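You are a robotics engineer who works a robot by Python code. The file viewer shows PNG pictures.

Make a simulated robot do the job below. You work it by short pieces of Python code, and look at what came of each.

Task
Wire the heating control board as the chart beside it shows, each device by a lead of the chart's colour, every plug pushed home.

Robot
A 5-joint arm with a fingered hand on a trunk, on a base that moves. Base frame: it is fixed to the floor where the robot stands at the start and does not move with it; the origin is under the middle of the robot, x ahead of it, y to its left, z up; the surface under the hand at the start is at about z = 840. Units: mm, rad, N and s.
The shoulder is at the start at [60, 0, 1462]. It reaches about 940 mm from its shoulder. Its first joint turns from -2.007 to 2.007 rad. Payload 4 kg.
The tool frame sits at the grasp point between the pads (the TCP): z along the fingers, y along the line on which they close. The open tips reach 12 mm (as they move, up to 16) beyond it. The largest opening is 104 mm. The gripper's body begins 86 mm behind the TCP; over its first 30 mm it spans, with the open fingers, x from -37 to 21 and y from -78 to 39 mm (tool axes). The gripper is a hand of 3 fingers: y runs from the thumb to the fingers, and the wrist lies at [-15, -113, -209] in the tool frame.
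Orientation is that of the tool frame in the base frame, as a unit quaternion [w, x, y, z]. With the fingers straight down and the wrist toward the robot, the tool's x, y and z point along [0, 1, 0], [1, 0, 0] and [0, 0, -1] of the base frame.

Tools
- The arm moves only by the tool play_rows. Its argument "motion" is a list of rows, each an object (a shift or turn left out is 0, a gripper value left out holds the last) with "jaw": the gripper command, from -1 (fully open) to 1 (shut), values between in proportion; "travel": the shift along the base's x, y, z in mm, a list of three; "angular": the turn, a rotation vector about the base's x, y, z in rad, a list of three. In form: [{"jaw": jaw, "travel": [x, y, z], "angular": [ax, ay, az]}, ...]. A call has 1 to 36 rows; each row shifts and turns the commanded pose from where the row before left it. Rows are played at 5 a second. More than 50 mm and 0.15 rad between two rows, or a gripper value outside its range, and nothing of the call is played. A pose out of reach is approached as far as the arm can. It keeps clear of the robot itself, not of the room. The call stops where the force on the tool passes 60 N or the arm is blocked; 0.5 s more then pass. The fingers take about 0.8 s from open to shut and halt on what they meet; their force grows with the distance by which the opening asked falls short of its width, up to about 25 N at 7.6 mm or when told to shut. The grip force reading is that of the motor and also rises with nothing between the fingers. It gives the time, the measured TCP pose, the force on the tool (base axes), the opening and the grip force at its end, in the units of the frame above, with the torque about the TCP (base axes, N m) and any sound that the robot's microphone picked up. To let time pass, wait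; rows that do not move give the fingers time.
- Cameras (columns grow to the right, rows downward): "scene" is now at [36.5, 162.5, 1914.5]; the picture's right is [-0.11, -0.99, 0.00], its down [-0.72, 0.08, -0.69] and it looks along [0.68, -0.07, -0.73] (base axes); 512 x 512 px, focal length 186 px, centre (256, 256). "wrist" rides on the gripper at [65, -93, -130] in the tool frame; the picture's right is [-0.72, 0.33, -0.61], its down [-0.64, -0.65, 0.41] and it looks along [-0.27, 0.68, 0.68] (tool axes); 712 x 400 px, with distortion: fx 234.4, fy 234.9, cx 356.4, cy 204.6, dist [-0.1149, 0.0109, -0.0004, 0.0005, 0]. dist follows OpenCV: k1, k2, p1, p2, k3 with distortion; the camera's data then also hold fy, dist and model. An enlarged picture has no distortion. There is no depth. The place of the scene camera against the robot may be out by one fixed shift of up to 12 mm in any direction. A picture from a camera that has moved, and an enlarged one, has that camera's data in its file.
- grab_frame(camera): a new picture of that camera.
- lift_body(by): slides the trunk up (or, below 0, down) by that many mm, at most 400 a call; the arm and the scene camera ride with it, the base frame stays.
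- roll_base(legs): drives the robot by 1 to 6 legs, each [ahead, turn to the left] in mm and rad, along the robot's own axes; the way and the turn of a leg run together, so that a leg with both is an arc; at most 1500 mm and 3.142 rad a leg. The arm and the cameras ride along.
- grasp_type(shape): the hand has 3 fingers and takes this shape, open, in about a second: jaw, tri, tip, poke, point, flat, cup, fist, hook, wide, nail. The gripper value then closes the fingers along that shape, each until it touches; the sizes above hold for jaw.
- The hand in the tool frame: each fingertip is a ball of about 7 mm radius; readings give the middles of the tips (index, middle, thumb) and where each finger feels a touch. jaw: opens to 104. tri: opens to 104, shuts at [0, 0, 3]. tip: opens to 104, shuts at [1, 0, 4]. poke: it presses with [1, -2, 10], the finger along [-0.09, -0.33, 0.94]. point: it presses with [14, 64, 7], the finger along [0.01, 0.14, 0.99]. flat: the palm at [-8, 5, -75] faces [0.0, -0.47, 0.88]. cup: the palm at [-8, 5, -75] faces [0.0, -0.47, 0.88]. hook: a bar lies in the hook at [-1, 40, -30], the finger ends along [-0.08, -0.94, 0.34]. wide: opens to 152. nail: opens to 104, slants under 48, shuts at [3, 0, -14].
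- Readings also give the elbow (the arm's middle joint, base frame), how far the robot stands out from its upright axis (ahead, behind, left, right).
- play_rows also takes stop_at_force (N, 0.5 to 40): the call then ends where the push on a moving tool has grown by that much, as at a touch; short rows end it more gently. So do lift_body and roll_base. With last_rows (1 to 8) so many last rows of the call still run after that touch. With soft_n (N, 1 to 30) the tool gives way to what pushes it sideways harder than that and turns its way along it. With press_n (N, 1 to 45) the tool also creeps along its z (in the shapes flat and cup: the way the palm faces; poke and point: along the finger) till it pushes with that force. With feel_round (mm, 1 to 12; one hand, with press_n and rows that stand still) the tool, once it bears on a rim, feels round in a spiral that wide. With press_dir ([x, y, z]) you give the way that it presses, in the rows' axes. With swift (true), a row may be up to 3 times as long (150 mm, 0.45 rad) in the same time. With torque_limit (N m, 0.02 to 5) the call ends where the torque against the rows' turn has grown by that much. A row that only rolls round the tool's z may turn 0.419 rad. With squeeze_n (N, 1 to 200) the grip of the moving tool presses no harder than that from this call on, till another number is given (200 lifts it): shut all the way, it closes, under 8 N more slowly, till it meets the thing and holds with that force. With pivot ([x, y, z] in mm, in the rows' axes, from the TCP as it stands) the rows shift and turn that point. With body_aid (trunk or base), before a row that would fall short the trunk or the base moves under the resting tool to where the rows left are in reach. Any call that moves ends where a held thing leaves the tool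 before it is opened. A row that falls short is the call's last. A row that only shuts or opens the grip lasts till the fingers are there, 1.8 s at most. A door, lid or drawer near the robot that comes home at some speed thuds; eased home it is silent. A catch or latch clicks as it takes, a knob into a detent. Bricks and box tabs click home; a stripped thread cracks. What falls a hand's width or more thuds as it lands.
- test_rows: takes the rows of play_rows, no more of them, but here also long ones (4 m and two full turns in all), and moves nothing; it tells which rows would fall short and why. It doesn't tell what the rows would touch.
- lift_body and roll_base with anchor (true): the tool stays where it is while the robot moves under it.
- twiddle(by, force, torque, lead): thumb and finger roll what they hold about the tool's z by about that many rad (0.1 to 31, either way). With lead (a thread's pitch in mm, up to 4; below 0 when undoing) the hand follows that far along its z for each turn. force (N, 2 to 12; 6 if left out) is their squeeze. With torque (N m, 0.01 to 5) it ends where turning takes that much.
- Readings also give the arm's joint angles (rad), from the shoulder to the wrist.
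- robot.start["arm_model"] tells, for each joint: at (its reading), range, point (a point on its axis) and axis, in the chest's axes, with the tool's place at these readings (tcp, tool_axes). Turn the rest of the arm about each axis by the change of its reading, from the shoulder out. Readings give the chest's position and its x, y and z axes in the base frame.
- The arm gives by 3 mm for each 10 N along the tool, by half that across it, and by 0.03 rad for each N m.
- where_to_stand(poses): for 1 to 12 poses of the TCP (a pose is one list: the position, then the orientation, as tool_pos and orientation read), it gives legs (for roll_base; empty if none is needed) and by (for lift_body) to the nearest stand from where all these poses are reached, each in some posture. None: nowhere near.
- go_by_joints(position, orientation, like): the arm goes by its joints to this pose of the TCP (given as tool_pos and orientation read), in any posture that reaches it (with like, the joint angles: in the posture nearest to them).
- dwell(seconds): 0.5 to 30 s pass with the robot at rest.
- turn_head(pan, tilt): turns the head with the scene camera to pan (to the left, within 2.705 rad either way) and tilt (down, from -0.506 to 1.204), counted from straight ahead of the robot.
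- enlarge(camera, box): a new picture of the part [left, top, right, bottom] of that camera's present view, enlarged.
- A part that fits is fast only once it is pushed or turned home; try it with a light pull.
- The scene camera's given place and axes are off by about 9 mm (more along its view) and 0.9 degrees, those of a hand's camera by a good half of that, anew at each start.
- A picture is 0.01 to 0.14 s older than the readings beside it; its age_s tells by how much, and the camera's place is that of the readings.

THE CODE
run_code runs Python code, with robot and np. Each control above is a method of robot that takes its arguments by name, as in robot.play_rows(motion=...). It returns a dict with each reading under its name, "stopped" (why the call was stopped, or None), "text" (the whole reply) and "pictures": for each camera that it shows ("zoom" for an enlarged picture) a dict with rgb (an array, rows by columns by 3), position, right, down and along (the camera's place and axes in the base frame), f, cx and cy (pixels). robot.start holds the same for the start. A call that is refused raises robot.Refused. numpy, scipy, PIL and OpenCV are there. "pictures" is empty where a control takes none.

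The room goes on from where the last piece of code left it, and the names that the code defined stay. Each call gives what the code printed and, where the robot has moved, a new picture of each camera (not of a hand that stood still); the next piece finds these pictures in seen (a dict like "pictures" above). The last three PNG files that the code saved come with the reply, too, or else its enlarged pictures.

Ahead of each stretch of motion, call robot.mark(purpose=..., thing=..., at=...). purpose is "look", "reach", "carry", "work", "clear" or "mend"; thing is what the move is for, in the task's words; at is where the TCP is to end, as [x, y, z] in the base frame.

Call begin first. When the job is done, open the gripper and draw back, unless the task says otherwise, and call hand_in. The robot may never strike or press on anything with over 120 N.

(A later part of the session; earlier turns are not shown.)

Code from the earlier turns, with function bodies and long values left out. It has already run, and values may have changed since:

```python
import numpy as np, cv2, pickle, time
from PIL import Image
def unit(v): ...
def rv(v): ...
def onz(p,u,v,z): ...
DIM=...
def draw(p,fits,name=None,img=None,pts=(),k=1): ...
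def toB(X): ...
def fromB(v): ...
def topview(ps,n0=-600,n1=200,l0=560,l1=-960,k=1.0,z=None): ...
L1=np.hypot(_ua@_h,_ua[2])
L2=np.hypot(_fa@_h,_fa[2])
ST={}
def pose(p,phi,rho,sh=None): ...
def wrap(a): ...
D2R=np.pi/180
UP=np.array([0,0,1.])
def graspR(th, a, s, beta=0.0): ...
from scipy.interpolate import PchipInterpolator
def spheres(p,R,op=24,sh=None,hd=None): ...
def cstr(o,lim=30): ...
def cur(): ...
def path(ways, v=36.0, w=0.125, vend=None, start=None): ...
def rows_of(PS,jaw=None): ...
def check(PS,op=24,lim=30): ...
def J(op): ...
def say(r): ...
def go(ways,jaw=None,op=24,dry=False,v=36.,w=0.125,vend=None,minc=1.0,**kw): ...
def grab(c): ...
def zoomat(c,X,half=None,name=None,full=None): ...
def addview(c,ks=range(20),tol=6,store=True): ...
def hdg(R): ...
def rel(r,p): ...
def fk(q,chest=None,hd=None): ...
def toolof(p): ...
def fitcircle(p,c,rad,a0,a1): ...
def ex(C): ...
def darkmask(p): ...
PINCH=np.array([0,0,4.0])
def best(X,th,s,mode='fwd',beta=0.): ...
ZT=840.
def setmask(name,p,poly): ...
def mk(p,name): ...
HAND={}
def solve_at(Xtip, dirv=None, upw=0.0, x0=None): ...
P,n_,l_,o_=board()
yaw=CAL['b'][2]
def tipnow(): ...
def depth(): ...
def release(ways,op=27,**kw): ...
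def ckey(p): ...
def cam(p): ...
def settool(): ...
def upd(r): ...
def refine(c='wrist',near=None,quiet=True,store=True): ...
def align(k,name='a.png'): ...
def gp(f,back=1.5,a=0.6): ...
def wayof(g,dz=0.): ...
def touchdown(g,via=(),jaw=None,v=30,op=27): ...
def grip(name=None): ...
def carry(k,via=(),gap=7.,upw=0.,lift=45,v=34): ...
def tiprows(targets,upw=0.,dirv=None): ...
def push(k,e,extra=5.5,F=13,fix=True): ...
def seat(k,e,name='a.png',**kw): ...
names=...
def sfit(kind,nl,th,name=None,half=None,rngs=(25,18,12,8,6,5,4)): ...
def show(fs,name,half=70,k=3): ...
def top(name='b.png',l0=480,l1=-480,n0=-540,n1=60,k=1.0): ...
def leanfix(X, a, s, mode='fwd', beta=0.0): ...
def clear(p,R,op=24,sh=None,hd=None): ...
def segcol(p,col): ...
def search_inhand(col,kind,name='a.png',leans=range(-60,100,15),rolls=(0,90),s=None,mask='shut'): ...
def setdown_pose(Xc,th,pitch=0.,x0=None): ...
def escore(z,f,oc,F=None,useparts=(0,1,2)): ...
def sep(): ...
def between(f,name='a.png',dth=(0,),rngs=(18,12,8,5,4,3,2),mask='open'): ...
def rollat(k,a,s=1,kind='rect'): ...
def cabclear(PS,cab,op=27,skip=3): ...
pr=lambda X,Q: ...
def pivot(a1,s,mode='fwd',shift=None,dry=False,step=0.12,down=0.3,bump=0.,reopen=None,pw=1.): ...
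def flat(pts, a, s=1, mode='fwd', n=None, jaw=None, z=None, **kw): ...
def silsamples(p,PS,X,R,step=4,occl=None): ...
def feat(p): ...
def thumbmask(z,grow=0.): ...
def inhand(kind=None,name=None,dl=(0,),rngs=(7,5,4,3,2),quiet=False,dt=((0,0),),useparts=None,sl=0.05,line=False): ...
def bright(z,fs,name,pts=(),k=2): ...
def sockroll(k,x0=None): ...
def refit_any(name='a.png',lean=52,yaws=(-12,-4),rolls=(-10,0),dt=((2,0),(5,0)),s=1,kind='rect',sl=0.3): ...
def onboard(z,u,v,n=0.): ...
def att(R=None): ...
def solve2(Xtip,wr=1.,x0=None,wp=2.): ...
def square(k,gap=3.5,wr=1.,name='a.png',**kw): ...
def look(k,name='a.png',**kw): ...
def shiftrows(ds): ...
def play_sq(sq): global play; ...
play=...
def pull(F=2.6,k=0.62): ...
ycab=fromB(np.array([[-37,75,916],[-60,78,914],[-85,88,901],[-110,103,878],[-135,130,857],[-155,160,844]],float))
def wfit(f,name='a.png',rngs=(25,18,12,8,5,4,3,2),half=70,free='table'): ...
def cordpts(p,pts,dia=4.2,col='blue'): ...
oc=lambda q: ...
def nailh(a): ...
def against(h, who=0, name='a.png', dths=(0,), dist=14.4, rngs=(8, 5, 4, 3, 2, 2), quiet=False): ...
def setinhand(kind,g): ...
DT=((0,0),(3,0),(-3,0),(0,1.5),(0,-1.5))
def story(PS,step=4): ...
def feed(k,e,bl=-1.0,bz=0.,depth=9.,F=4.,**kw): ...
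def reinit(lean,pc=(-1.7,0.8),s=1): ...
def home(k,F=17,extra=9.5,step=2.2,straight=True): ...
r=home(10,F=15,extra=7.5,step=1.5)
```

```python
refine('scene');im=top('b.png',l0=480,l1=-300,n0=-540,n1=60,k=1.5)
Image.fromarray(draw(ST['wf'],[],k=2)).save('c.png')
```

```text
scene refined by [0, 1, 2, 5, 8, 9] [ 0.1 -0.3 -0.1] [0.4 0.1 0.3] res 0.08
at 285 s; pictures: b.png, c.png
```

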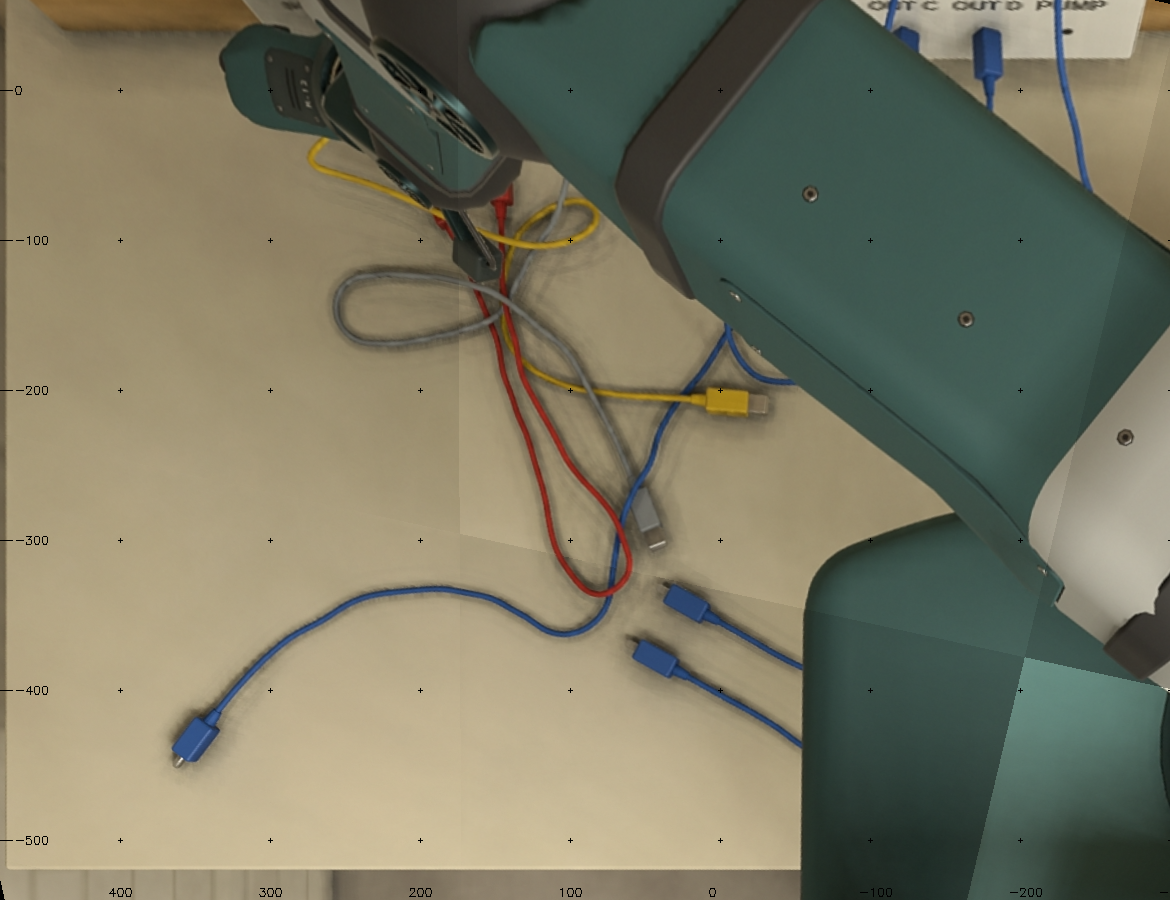

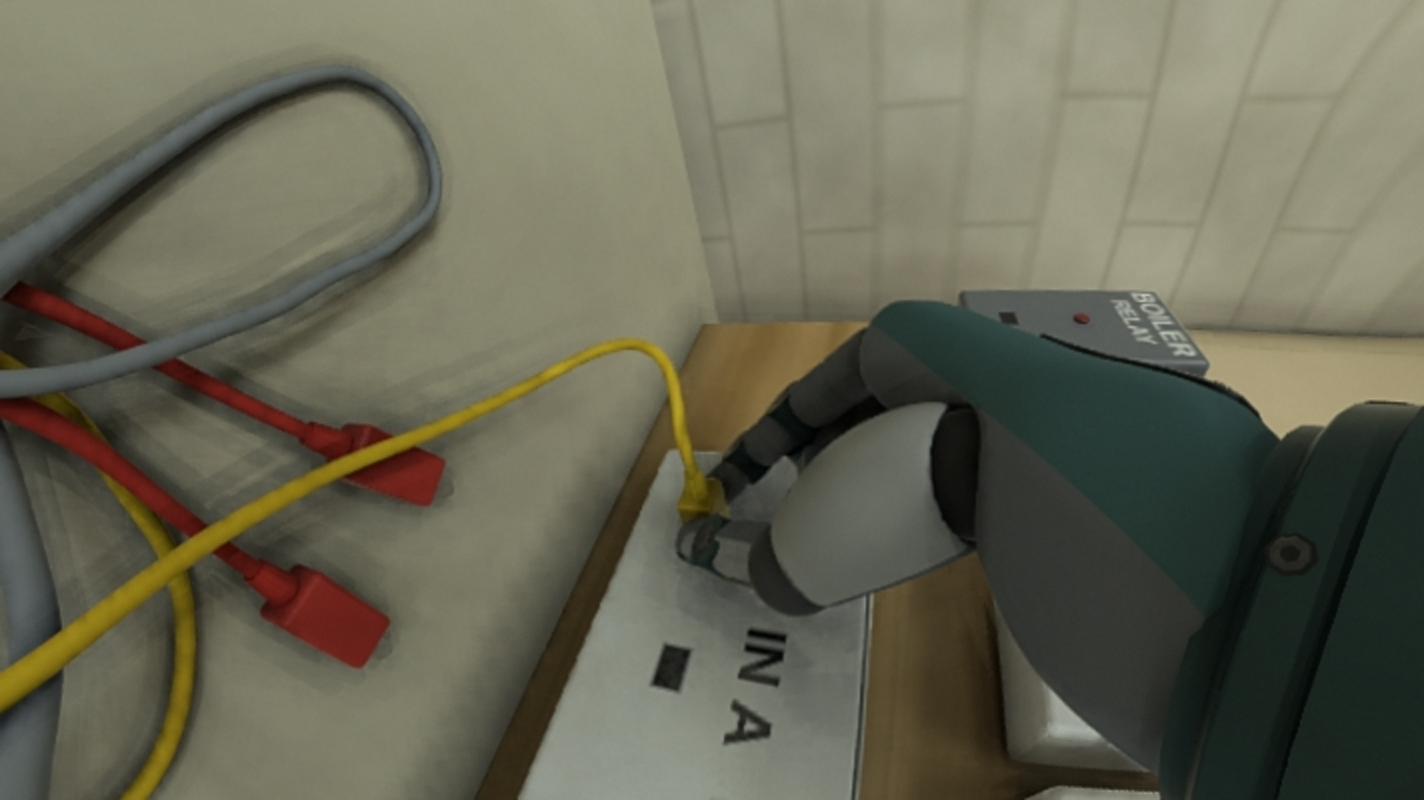

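```python
fa=sfit('rect',(-208,-4),-93);show([fa],'a.png')
for nl,a in (((-208,-2),-45),((-208,-2),-38),((-240,-70),-42),((-255,-120),-42),((-230,380),-42),((-150,370),28)):
    g=leanfix(fromB([nl[0],nl[1],ZT+9.5]),a*D2R,1);print(nl,a,round(np.degrees(wrap(g['th']-yaw))),np.round([g['phi'],g['rho']],2),round(g['D']),cstr(clear(g['p'],g['R'],27),60))
g=leanfix(fromB([-208,-2,ZT+9.5]),-42*D2R,1);C,rr,nm,q,m=spheres(g['p'],g['R']);print([(n,np.round(toB(c)-[0,0,ZT]).tolist()) for n,c in zip(nm,C) if n in('cam','thb','idx','wrist','hand','palm')])
zs=zoomat('scene',fromB([-170,20,850]));draw(zs,[fa],'b.png',k=2)
```

```text
rect [-208.2   -4.9] heading -94.3 good 0.82
(-208, -2) -45 -90 [0.6  1.03] 439 tips 2 tip; table 15 thb; joint 52 [-0.77  1.66  2.   -1.49  1.03]; trunk 29 fore
(-208, -2) -38 -86 [0.68 0.91] 429 tips 2 tip; table 17 thb; joint 53 [-0.77  1.59  2.03 -1.37  0.91]; trunk 29 fore
(-240, -70) -42 -93 [0.64 0.98] 406 tips 2 tip; table 16 thb; joint 36 [-0.68  1.73  2.11 -1.64  0.98]; trunk 3 fore
(-255, -120) -42 -99 [0.64 0.98] 394 chart 44 wrist; tips 2 tip; table 16 thb; joint 24 [-0.57  1.82  2.16 -1.77  0.98]; trunk -12 fore
(-230, 380) -42 -64 [0.64 0.98] 653 tips 2 tip; table 16 thb; joint 45 [-1.2   1.72  0.94 -0.45  0.98]; trunk 46 fore; post 54 upper
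(-150, 370) 28 8 [ 0.78 -0.72] 683 tips 2 tip; table 17 idx; joint 15 [-1.16  1.77  0.63 -0.04 -0.72]; trunk 40 fore; post 56 upper
[('idx', [-181.0, -13.0, 27.0]), ('idx', [-171.0, -27.0, 48.0]), ('idx', [-175.0, -44.0, 71.0]), ('thb', [-235.0, -18.0, 26.0]), ('thb', [-247.0, -36.0, 46.0]), ('thb', [-256.0, -61.0, 68.0]), ('palm', [-195.0, -77.0, 81.0]), ('palm', [-225.0, -82.0, 85.0]), ('palm', [-255.0, -85.0, 87.0]), ('hand', [-250.0, -105.0, 105.0]), ('hand', [-282.0, -130.0, 128.0]), ('wrist', [-316.0, -160.0, 158.0]), ('cam', [-300.0, -46.0, 153.0])]
at 285 s; pictures: a.png, b.png
```

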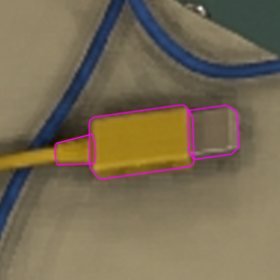

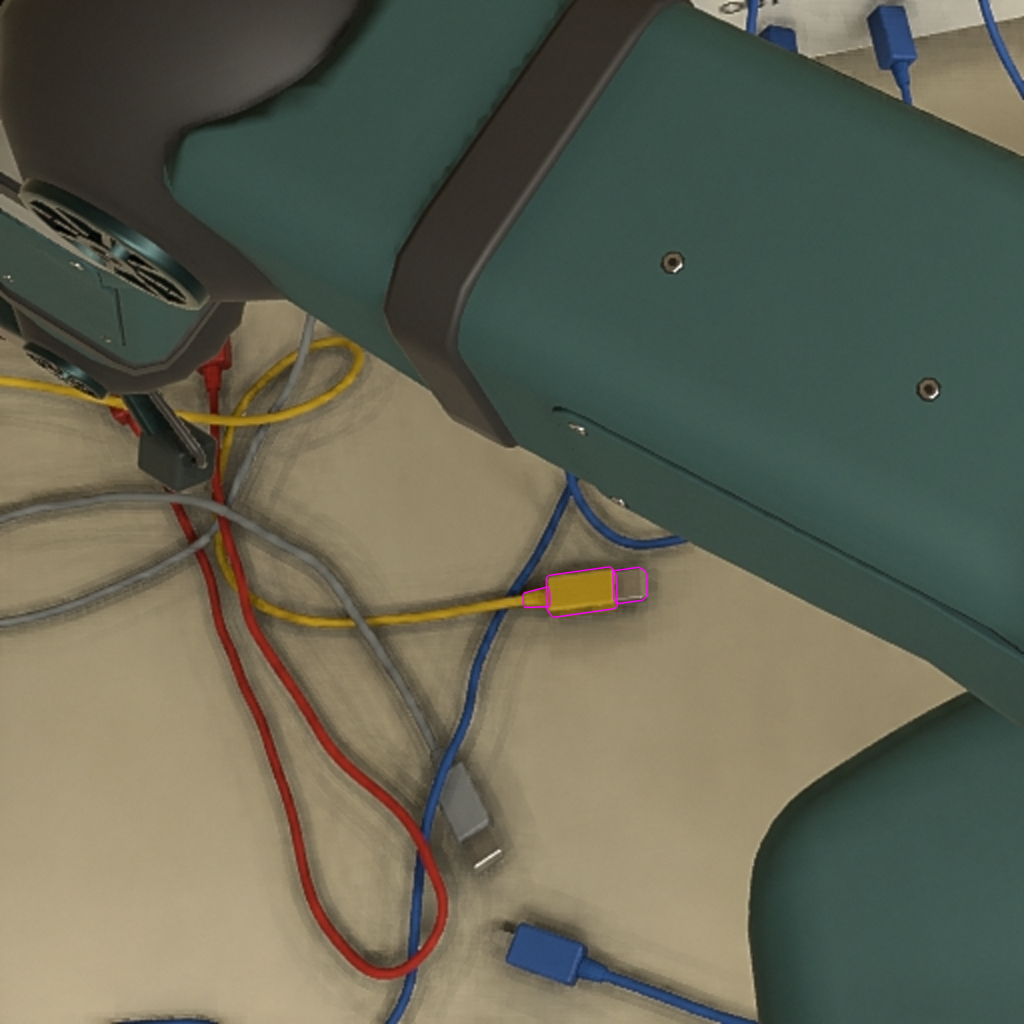

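```python
g=leanfix(gp(fa,2.0),-43*D2R,1);g['p'][2]-=1
c=cur();w1=c.copy();w1[:3]-=ST['R'][:,2]*38;w1[2]+=6
W=[w1,np.r_[fromB([-150,140,985]),0.8,0.0],np.r_[fromB([-215,15,925]),0.66,0.9],wayof(g,34)]
PS=go(W,dry=True,op=27);print(cabclear(PS,ycab))
robot.mark(purpose='clear',thing='yellow plug in BOILER, then on to its other plug',at=[float(v) for v in W[-1][:3]])
release(W,op=27)
refine(near=fa['X']);ha=wfit(fa)
```

```text
rows 21 | wc 16 tip@1; trunk 10 wrist@19
(np.float64(100.2), 'tip', 7)
rows 20 | wc 20 tip@1; trunk 10 wrist@18
t 291.1 stop: None B [-211.5   -5.9  888. ] F [-0.5, -0.7, 0.4] w 27.0 gf 0.1 []
   miss [-3.5 -0.8  1.5]
wrist refined by [0, 11, 12, 14, 15, 19] [-0.3  0.9 -0. ] [-2.5  0.3  1.4] res 0.10
[-208.7   -4.8  846.4] heading -97.4 good 0.84
at 291 s; pictures: scene, wrist, a.png
```

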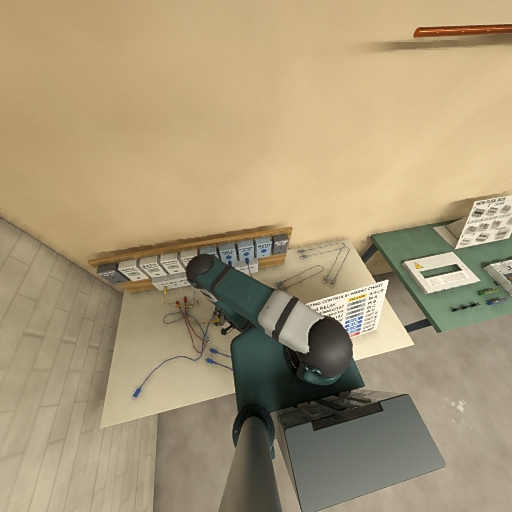

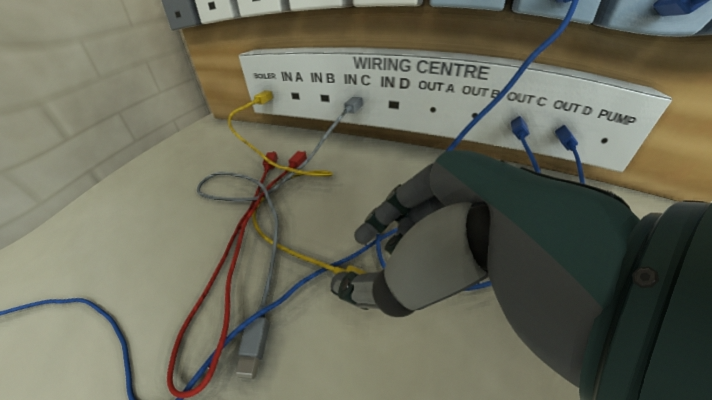

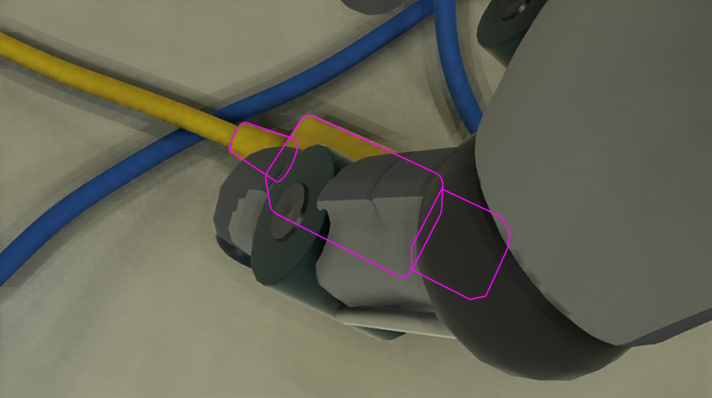

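```python
fa2=dict(fa);fa2['X']=(fa['X']+ha['X'])/2
g=leanfix(gp(fa2,1.5)-UP*1.0,-46*D2R,1)
robot.mark(purpose='reach',thing='free yellow plug',at=[float(v) for v in g['p']])
touchdown(g,v=20)
h=between(fa2,name='b.png')
if abs(HAND['t']@HAND['M'][:,0]-PINCH@HAND['M'][:,0]-1.5)<4.5:
    r=play([{'jaw':1.0}]);print(r['fingertips']);setinhand('rect',g);inhand(name='a.png',dt=DT,sl=0.3,useparts=(0,1,2))
```

```text
rows 4 | tips 5 tip@4; table 17 thb@4; trunk 18 fore@1
t 292.1 stop: None B [-207.8   -7.5  853.8] F [-0.3, -0.4, 0.3] w 27.0 gf 0.0 []
   miss [ 1.6 -1.3 -0.4] [-5. -1.  4.]
t 293.4 stop: stopped in row 4: the force on the tool changed by as much as was asked; the commanded pose now lies on the row's line, as far along as the tool got B [-207.2   -5.9  852. ] F [0.6, 0.0, -0.1] w 29.4 gf 0.1 []
between: t [-3.4 -0.3  5.9] along 1.0 yaw -5.4 heading -95.6 scores [1.0]
t 294.9 stop: None B [-207.    -6.   852.1] F [0.5, -0.8, -0.2] w 11.1 gf 11.0 ['mean force: [-0.02, -0.07, 0.6]', 'touch: [[0.8, 6.7, 3.9], -, [-0.8, -9.0, 2.7]]']
[[1.3, 11.4, 4.6], [-8.8, -2.8, -52.3], [0.4, -13.6, 2.9]]
inhand t [-2.9 -0.2  3.7] pinch at [-3.   2.5] lean -39.4 yaw 3.4 roll -13.3 off line -0.7 -14.9 sep 25.1 scores [1.0, 1.0, 0.8, 1.0, 1.0]
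at 295 s; pictures: scene, wrist, b.png, a.png
```

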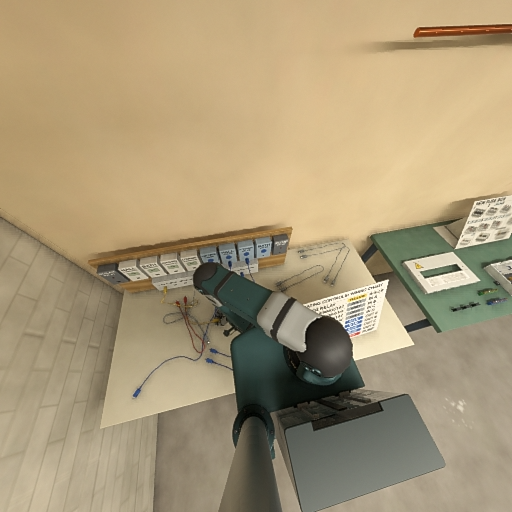

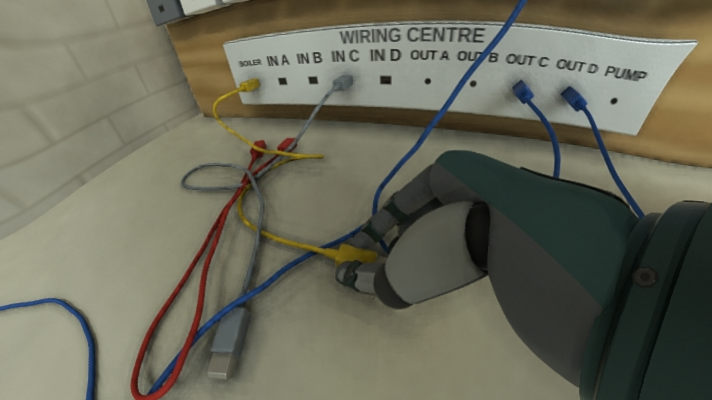

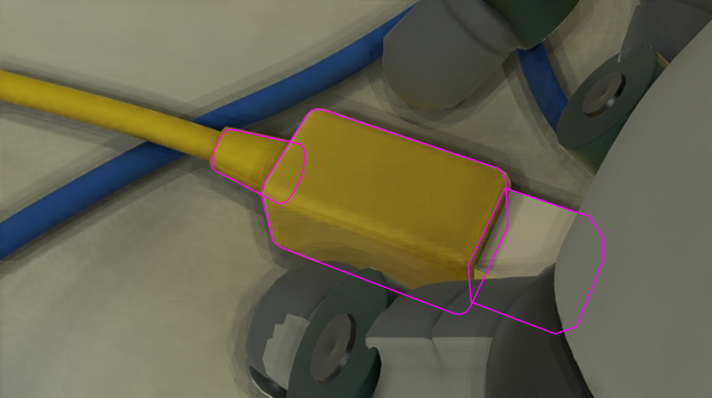

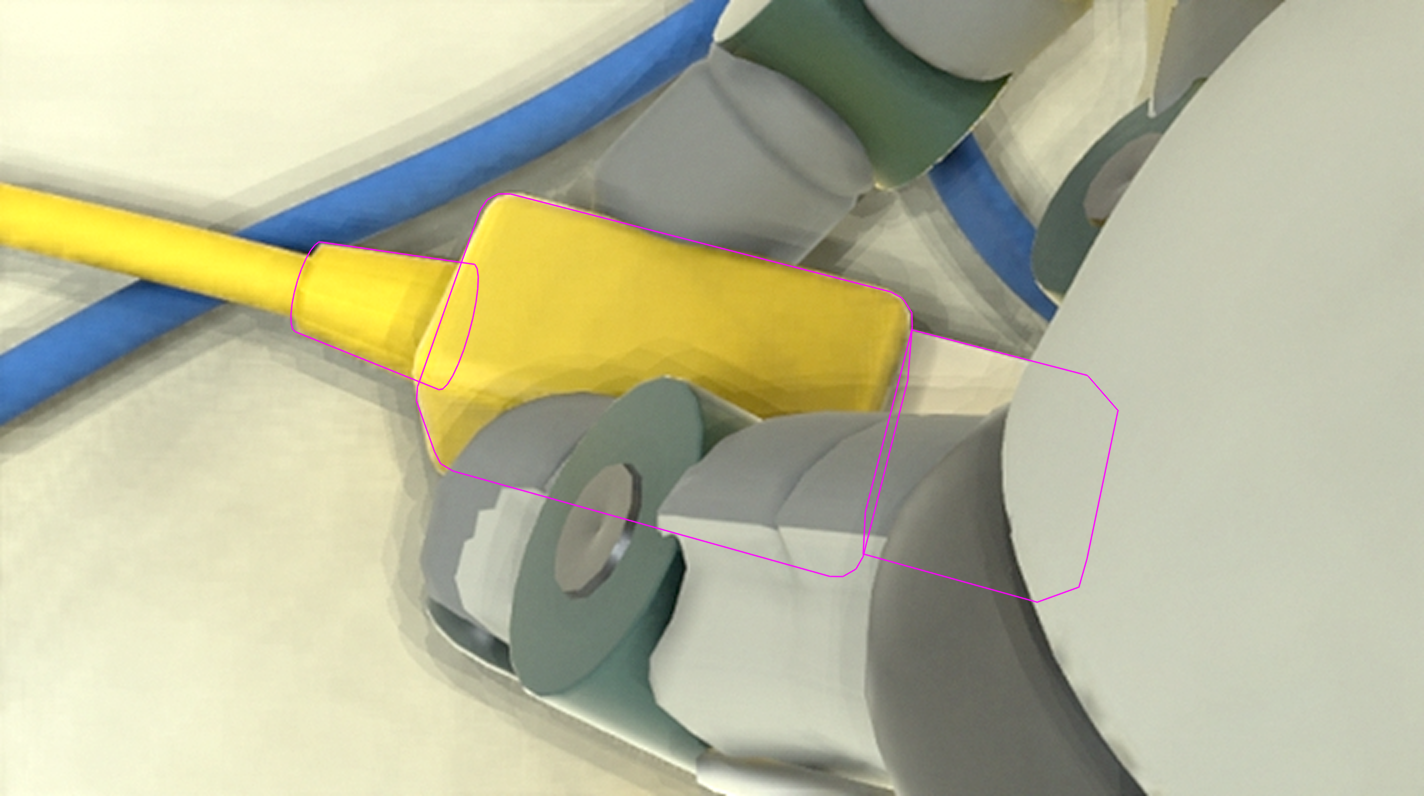

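```python
setinhand('rect',g);HAND['tip']=HAND['t']+HAND['M'][:,0]*26.9
c=cur()
W=[np.r_[fromB([-218,-20,868]),0.8,0.95],np.r_[fromB([-262,-70,885]),1.25,0.6],np.r_[fromB([-305,-115,900]),1.55,0.35]]
PS=go(W,dry=True,op=14,v=26);story(PS,2)
cab=fromB(np.array([[-37,-126,1046],[-70,-110,1020],[-100,-80,960],[-130,-35,890],[-160,-5,855],[-185,-18,843],[-195,-50,843]],float));print(cabclear(PS,cab,op=14,skip=1))
```

```text
rows 12 | tips 8 tip@1; table 21 thb@1; joint 29 [-0.76  1.16  2.27 -0.31  0.35]@12; trunk 25 fore@2
[-207.   -7.  853.] hd -90 pitch 0 roll -0
[-214.  -15.  864.] hd -88 pitch 8 roll -4
[-229.  -33.  874.] hd -82 pitch 19 roll -11
[-249.  -55.  881.] hd -71 pitch 28 roll -19
[-271.  -80.  888.] hd -56 pitch 34 roll -30
[-292. -102.  896.] hd -43 pitch 36 roll -40
[-305. -115.  900.] hd -36 pitch 35 roll -46
(np.float64(12.7), 'tip', 1)
at 295 s; pictures: none, as the robot has not moved
```

```python
W=[np.r_[fromB([-218,-20,868]),0.8,1.12],np.r_[fromB([-262,-70,885]),1.2,1.4],np.r_[fromB([-305,-115,900]),1.45,1.6]]
PS=go(W,dry=True,op=14,v=24);story(PS,3)
robot.mark(purpose='carry',thing='yellow plug: draw its cord out from under the others',at=[float(v) for v in W[-1][:3]])
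go(W,op=14,v=24);print(ST['r']['fingertips'])
refine('scene');im=top('b.png',l0=480,l1=-300,n0=-540,n1=60,k=1.5)
```

```text
rows 11 | tips 7 tip@1; table 21 idx@1; joint 15 [-0.72  1.24  2.41 -0.63  1.6 ]@11; trunk 8 wrist@11
[-207.   -7.  853.] hd -90 pitch 0 roll -0
[-221.  -24.  870.] hd -94 pitch 7 roll -13
[-254.  -61.  882.] hd -102 pitch 16 roll -30
[-291. -101.  895.] hd -109 pitch 26 roll -41
rows 11 | tips 7 tip@1; table 21 idx@1; joint 15 [-0.72  1.24  2.41 -0.63  1.6 ]@11; trunk 8 wrist@11
t 297.6 stop: None B [-305.1 -115.7  899.4] F [-1.2, -0.1, -0.2] w 10.9 gf 11.7 ['touch: [[1.6, 7.2, 4.5], -, [0.9, -8.7, 3.1]]']
   miss [-0.2  0.3  0. ] [ 5. -4.  3.]
[[1.3, 11.4, 4.6], [-8.6, -2.4, -59.6], [0.5, -12.9, 2.5]]
scene refined by [0, 1, 2, 3, 8, 9, 11, 12] [ 0.  -0.   0.1] [0.2 0.3 0.1] res 0.09
at 298 s; pictures: scene, wrist, b.png
```

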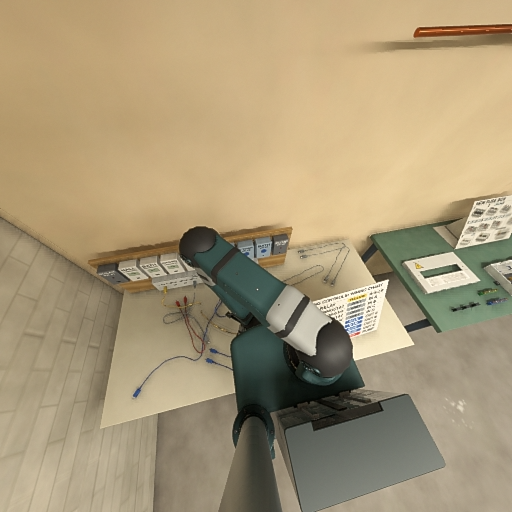

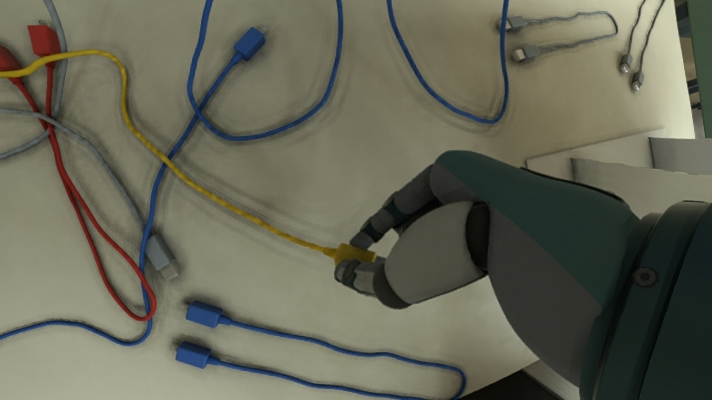

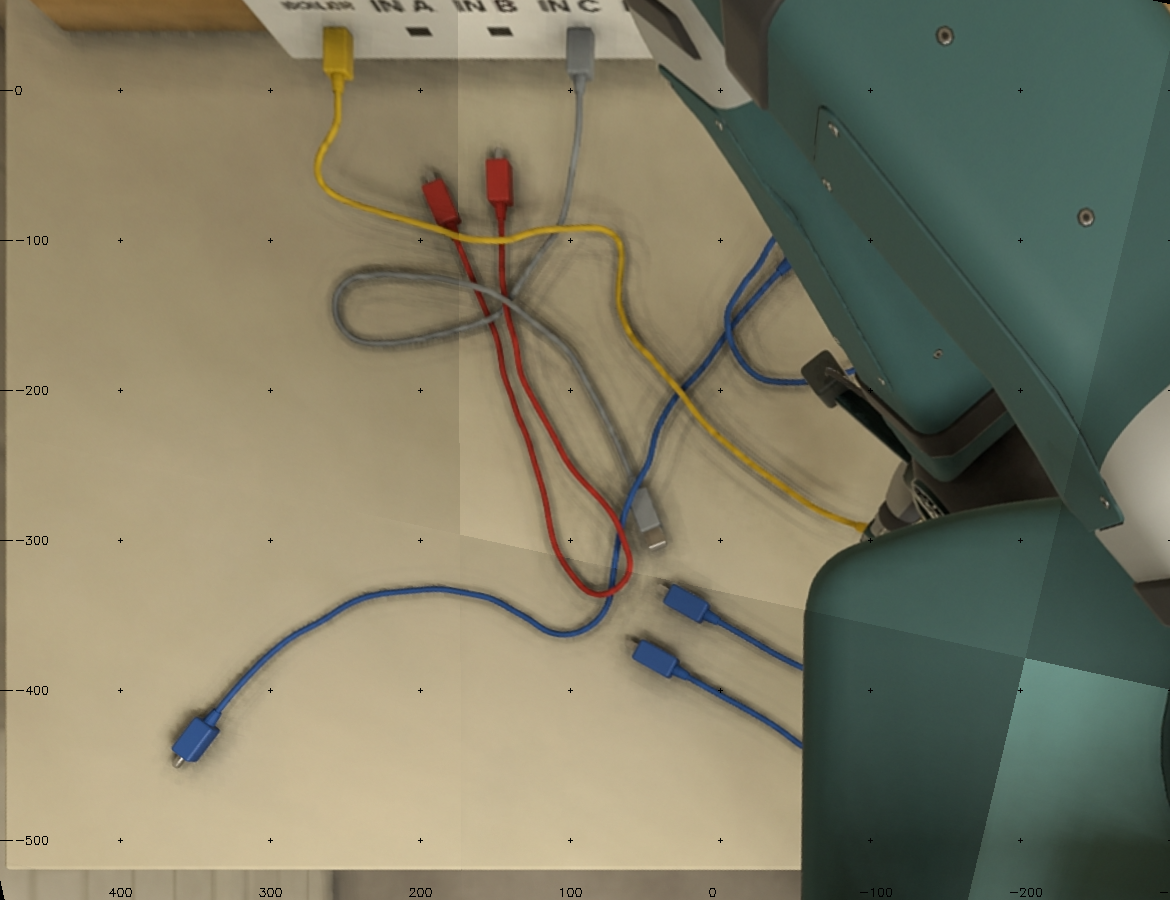

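```python
gF=leanfix(fromB([-185,385,ZT+9.3]),28*D2R,1);print(np.degrees(gF['th']-yaw),gF['phi'],gF['rho'],cstr(clear(gF['p'],gF['R'],27),60))
eF=np.array([np.cos(gF['th']),np.sin(gF['th']),0])
W=[np.r_[fromB([-330,-85,960]),1.75,1.9],np.r_[fromB([-375,-30,1080]),1.8,2.2],np.r_[fromB([-435,90,1160]),1.55,2.2],np.r_[fromB([-450,250,1170]),1.1,1.3],np.r_[fromB([-410,400,1100]),0.75,0.1],np.r_[fromB([-330,405,970]),0.75,-0.6],np.r_[gF['p']-eF*30+UP*32,gF['phi'],gF['rho']]]
PS=go(W,dry=True,op=14,v=40,w=0.13)
for p_,R_ in PS[::3]:
    Q=R_@HAND['M'];re=p_+R_@HAND['t']-Q[:,0]*24;print(np.round(toB(p_)),'hd %.0f pitch %.0f'%(np.degrees(wrap(hdg(Q)-yaw)),np.degrees(np.arcsin(Q[2,0]))),'chord %.0f'%np.linalg.norm(re-(P[10]-n_*37)))
```

```text
10.86508410010602 0.7826764293061388 -0.7237934986132044 tips 2 tip; table 16 idx; joint 14 [-1.21  1.77  0.62 -0.04 -0.72]; trunk 39 fore; post 52 upper
rows 40 | joint 11 [-1.1   0.65  2.45  0.26  2.15]@6; trunk 4 hand@6; head 5 fore@11; post 23 upper@14
[-305. -115.  900.] hd -111 pitch 29 chord 415
[-322.  -95.  940.] hd -112 pitch 42 chord 413
[-359.  -52. 1043.] hd -119 pitch 48 chord 425
[-404.   18. 1125.] hd -109 pitch 44 chord 453
[-440.  118. 1163.] hd -97 pitch 30 chord 473
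[-449.  179. 1168.] hd -80 pitch 20 chord 483
[-452.  226. 1170.] hd -64 pitch 16 chord 492
[-446.  279. 1167.] hd -49 pitch 16 chord 494
[-435.  334. 1151.] hd -37 pitch 20 chord 488
[-421.  381. 1125.] hd -27 pitch 30 chord 475
[-405.  402. 1089.] hd -16 pitch 45 chord 450
[-369.  407. 1024.] hd -3 pitch 62 chord 396
[-293.  398.  936.] hd 9 pitch 73 chord 313
[-227.  382.  892.] hd 13 pitch 74 chord 254
at 298 s; pictures: none, as the robot has not moved
```

```python
W=[np.r_[fromB([-318,-70,955]),1.75,1.85],np.r_[fromB([-355,20,1070]),1.75,2.1],np.r_[fromB([-395,140,1130]),1.45,1.9],np.r_[fromB([-410,280,1140]),1.0,1.0],np.r_[fromB([-390,400,1080]),0.72,0.0],np.r_[fromB([-325,405,965]),0.75,-0.6],np.r_[gF['p']-eF*30+UP*32,gF['phi'],gF['rho']]]
PS=go(W,dry=True,op=14,v=42,w=0.135);b=check(PS,14,25)
assert min(v[0] for v in b.values())>9
robot.mark(purpose='carry',thing='yellow plug: lay it down facing the board for a new pinch',at=[float(v) for v in W[-1][:3]])
go(W,op=14,v=42,w=0.135);print(ST['r']['fingertips'])
refine('scene');im=top('b.png',l0=480,l1=-300,n0=-540,n1=60,k=1.5)
inhand(name='a.png',dt=DT,dl=(0,-15,15),sl=0.3,useparts=(0,1,2))
```

```text
rows 37 | joint 16 [-0.74  1.2   2.4  -0.53  1.64]@1; trunk 15 wrist@1
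rows 37 | joint 16 [-0.74  1.2   2.4  -0.53  1.64]@1; trunk 15 wrist@1
rows 37 | joint 16 [-0.74  1.2   2.4  -0.53  1.64]@1; trunk 15 wrist@1
t 306.4 stop: None B [-215.9  378.5  884.4] F [0.4, -0.7, 0.2] w 11.2 gf 10.9 ['touch: [[0.8, 5.6, 2.9], -, [0.8, -9.1, 2.9]]']
   miss [ 0.6 -0.7  0. ] [ 3. -3.  5.]
[[1.6, 10.1, 2.6], [-8.6, -2.4, -59.6], [0.0, -13.9, 2.7]]
scene refined by [0, 1, 2, 3, 4, 5, 8, 9, 11, 12, 14, 15, 16] [-0.4 -0.1  0.2] [-0.1 -0.3  0.6] res 0.11
inhand t [-2.8 -1.4  3.3] pinch at [-2.5  2.7] lean -36.5 yaw 0.1 roll -7.3 off line -2.8 -4.8 sep 24.1 scores [0.98, 0.98, 0.6, 0.9, 0.98, 0.62, 0.17, 0.31, 0.35, 0.35, 0.98, 0.98, 0.78, 0.98, 0.94]
at 308 s; pictures: scene, wrist, b.png, a.png
```

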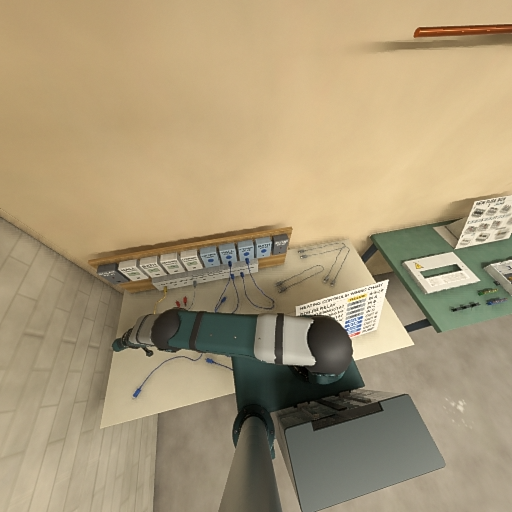

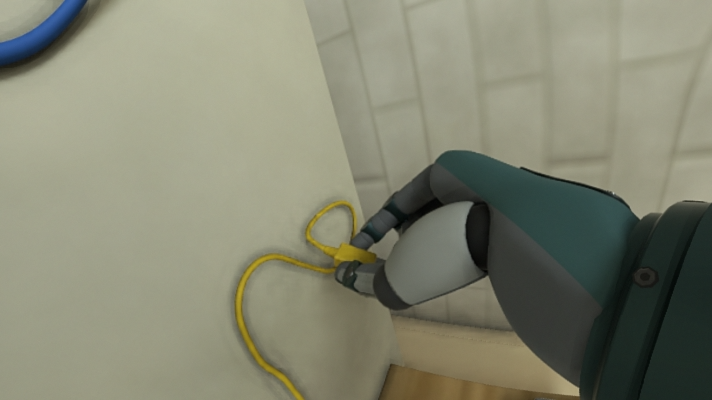

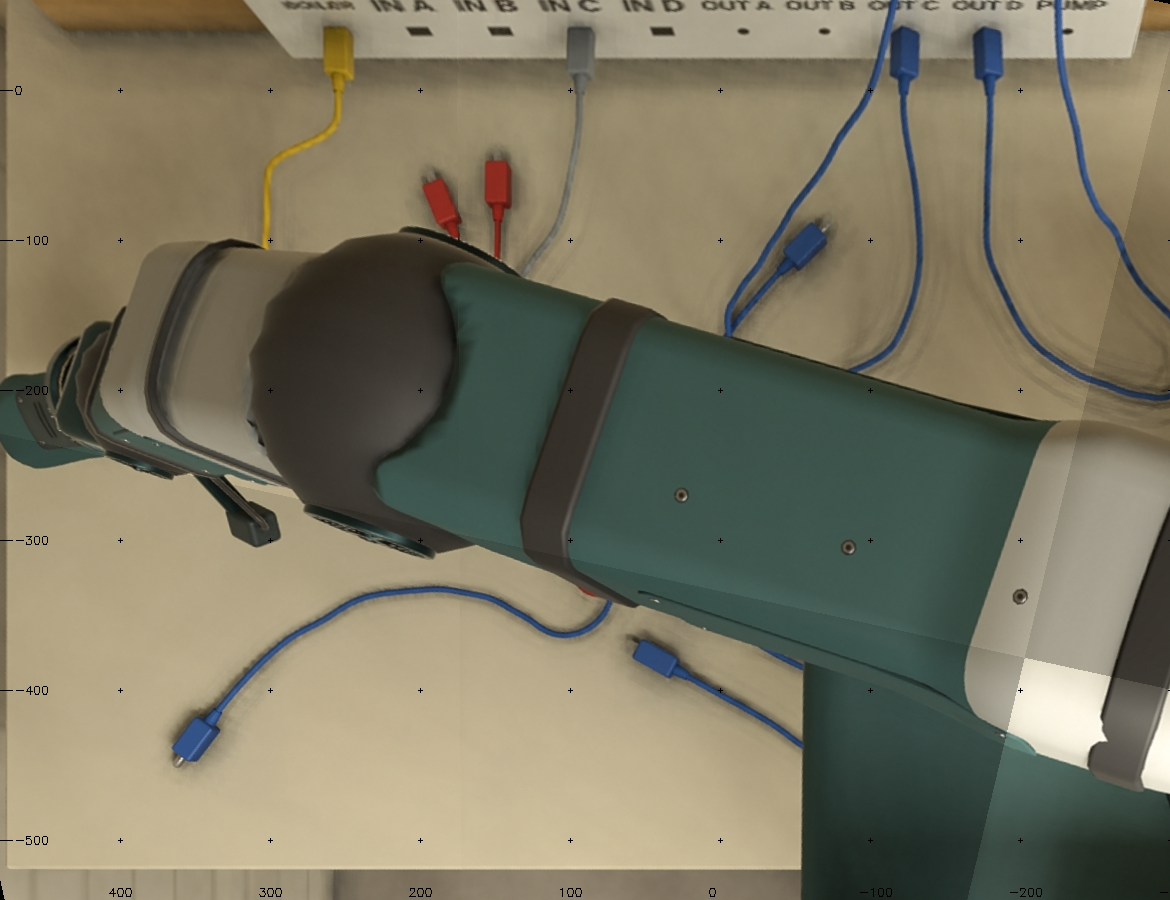

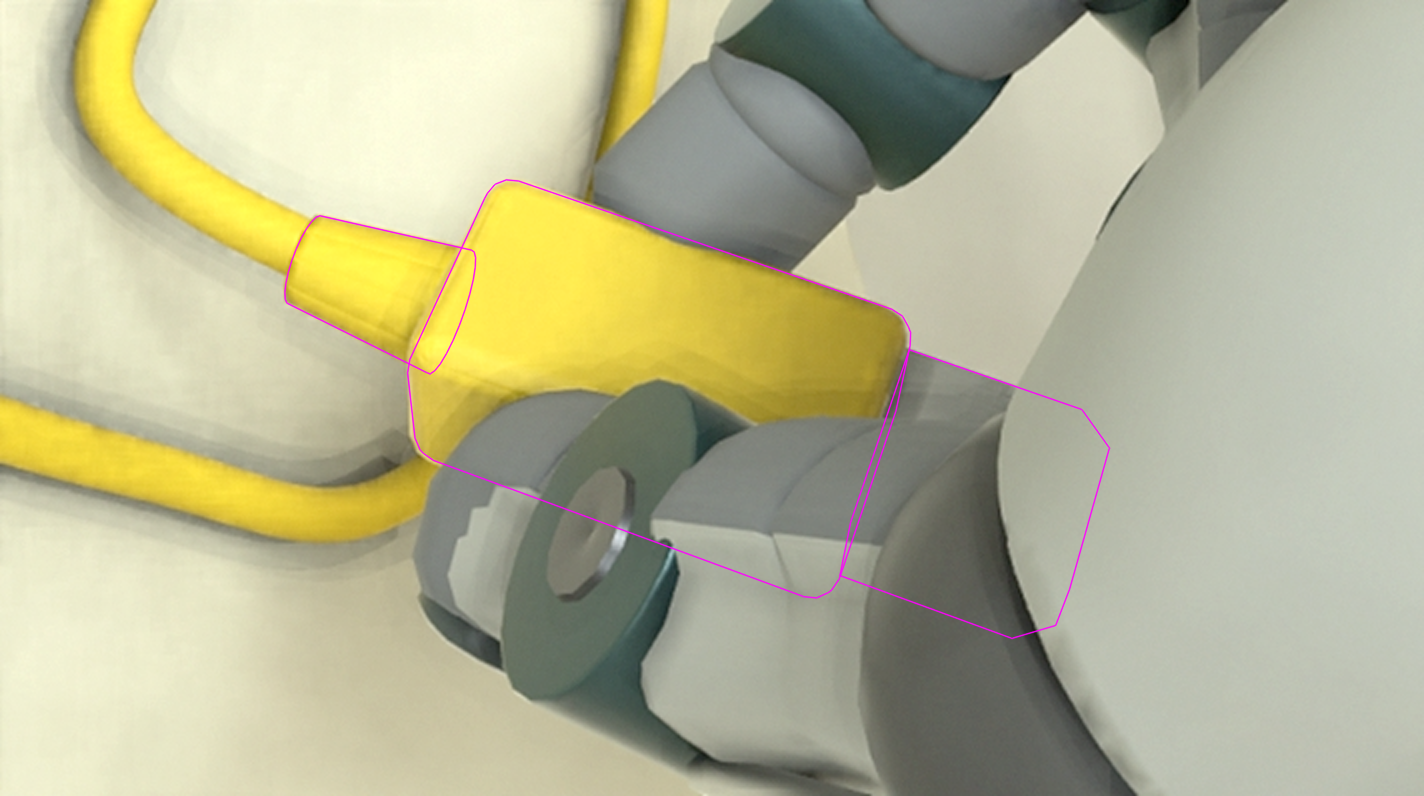

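```python
p=ST['wf']
for uv in [(307,238),(312,222),(327,209),(345,203),(354,212),(355,232),(330,270),(305,267),(275,257),(252,267),(240,300),(246,338),(266,366),(298,398)]: print(uv,np.round(toB(onz(p,*uv,ZT+2.2))[:2]))
print('relief end',toB(ST['p']+ST['R']@(HAND['t']-HAND['M'][:,0]*24)),np.degrees(np.arcsin((ST['R']@HAND['M'])[2,0])))
print(np.round(toB(cordpts(p,[(318,244),(307,236),(312,222),(327,209),(345,203),(354,215)],col='yellow'))))
im=topview([p],-420,40,520,150,2.0);Image.fromarray(im).save('b.png')
```

```text
(307, 238) [-228.  382.]
(312, 222) [-235.  393.]
(327, 209) [-235.  417.]
(345, 203) [-225.  447.]
(354, 212) [-209.  459.]
(355, 232) [-189.  449.]
(330, 270) [-186.  393.]
(305, 267) [-210.  368.]
(275, 257) [-235.  348.]
(252, 267) [-241.  330.]
(240, 300) [-230.  314.]
(246, 338) [-208.  304.]
(266, 366) [-180.  304.]
(298, 398) [-130.  307.]
relief end [-221.55  375.49  861.56] 64.70437725657258
[[-227.  372.  865.]
 [-225.  385.  843.]
 [-230.  401.  833.]
 [-237.  410.  843.]
 [-234.  434.  847.]
 [-195.  481.  826.]]
at 308 s; pictures: b.png
```

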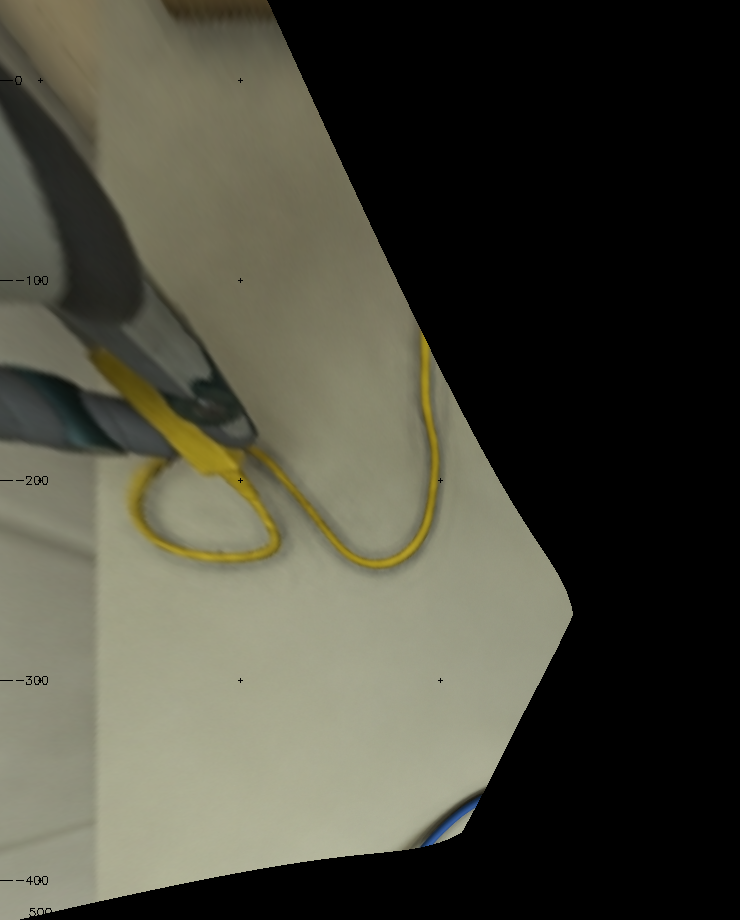

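```python
c=cur();print(ST['chest'],L1+L2)
for nl in ((-160,385),(-140,392),(-120,398),(-125,375)):
    for a in (31,):
        g=leanfix(fromB([nl[0],nl[1],ZT+9.3]),a*D2R,1);rows=rows_of([(c[:3],pose(c[:3],c[3],c[4])),(g['p'],g['R'])])
        t=robot.test_rows(motion=rows);print(nl,a,round(np.degrees(g['th']-yaw)),round(g['D']),t['text'][:300].replace('\n',' | '))
```

```text
[ 404.1 -311.2 1384.5] 697.9356824958394
(-160, 385) 31 12 689 every row is in reach | fingertips at the last pose, as now bent (base frame): [[682.0, 415.0, 849.0], [663.0, 396.0, 907.0], [690.0, 392.0, 849.0]]
(-140, 392) 31 11 702 would fall short: row 1 (row 1: the arm is stretched; short by 6.0 mm and 0.0 rad; the last pose is in reach with the trunk moved by -150.0 mm; with body_aid the robot looks for a place from which the rows are in reach) | fingertips at the last pose, as now bent (base frame): [[702.0, 425.0, 849.0], [
(-120, 398) 31 9 714 would fall short: row 1 (row 1: the arm is stretched; short by 26.0 mm and 0.017 rad; the last pose is in reach with the trunk moved by -50.0 mm; with body_aid the robot looks for a place from which the rows are in reach) | fingertips at the last pose, as now bent (base frame): [[721.0, 433.0, 849.0],
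(-125, 375) 31 9 694 every row is in reach | fingertips at the last pose, as now bent (base frame): [[719.0, 410.0, 849.0], [699.0, 391.0, 907.0], [726.0, 386.0, 849.0]]
at 308 s; pictures: scene, wrist
```

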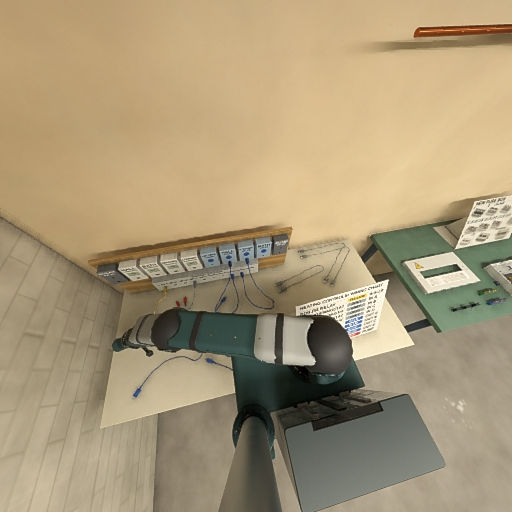

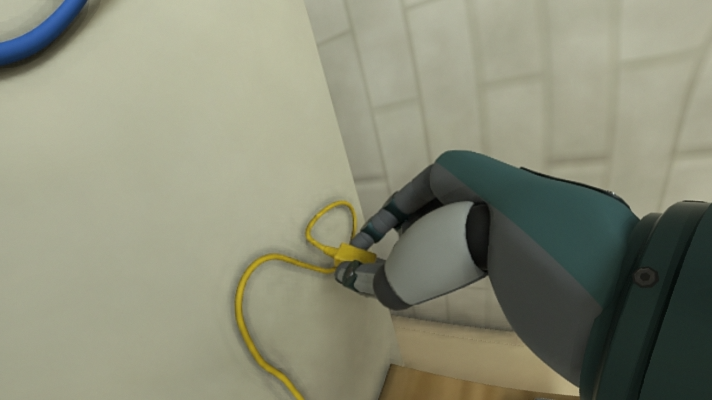

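```python
def glide(pts,a,s=1,mode='fwd',step=9.,a0=None,dry=False,**kw):
    # pinch point through pts (n,l,height over the table) with the closing line level
    X0=ST['p']+ST['R']@PINCH;zz=ST['R'][:,2];y=ST['R'][:,1];e=unit(np.cross(s*y,UP));a0=np.arctan2(zz@e,-zz[2])
    Q=np.array([X0]+[fromB([p[0],p[1],ZT+p[2]]) for p in pts]);d=np.r_[0,np.cumsum(np.linalg.norm(np.diff(Q,axis=0),axis=1))];f=PchipInterpolator(d,Q) if len(Q)>2 else (lambda x:Q[0]+(Q[1]-Q[0])*x/d[-1])
    n=max(2,int(np.ceil(d[-1]/step)),int(np.ceil(abs(a-a0)*1.7/0.12)));PS=[]
    for t in np.linspace(0,1,n+1):
        g=leanfix(f(t*d[-1]),a0+(a-a0)*t,s,mode);PS.append((g['p'],g['R']))
    check(PS,20);print('heading suited',round(np.degrees(wrap(g['th']-yaw)),1))
    if dry: return PS
    play(rows_of(PS,kw.pop('jaw',None)),**kw);return g
robot.mark(purpose='carry',thing='yellow plug: lay it flat',at=[float(v) for v in fromB([-124,371,852])])
g=glide([(-182,352,31),(-158,340,17),(-137,351,10.2),(-123,370,9.3)],31*D2R,jaw=1.0,squeeze_n=5);print(ST['r']['fingertips'])
setinhand('rect',g);inhand(name='a.png',dt=DT,dl=(0,-12,12),sl=0.3)
im=topview([ST['wf']],-420,40,520,150,2.0);Image.fromarray(im).save('b.png')
```

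```text
rows 14 | tips 2 tip@14; table 16 idx@14; joint 7 [-1.13  1.84  0.5  -0.01 -0.78]@14
heading suited 8.6
t 310.8 stop: None B [-125.   369.8  851.6] F [0.1, -0.4, 1.3] w 10.5 gf 3.2 ['touch: [[0.9, 7.2, 6.2], -, [0.1, -9.7, 2.7]]']
[[1.3, 10.4, 4.5], [-8.2, -3.2, -53.9], [0.4, -12.1, 2.4]]
inhand t [-0.6 -2.9  4.7] pinch at [-2.2  0.5] lean 29.4 yaw -9.1 roll 1.6 off line -8.4 -4.2 sep 22.6 scores [0.93, 0.92, 0.75, 0.93, 0.94, 0.4, 0.86, 0.3, 0.42, 0.28, 0.93, 0.92, 0.95, 0.26, 0.93]
at 311 s; pictures: scene, wrist, a.png, b.png
```

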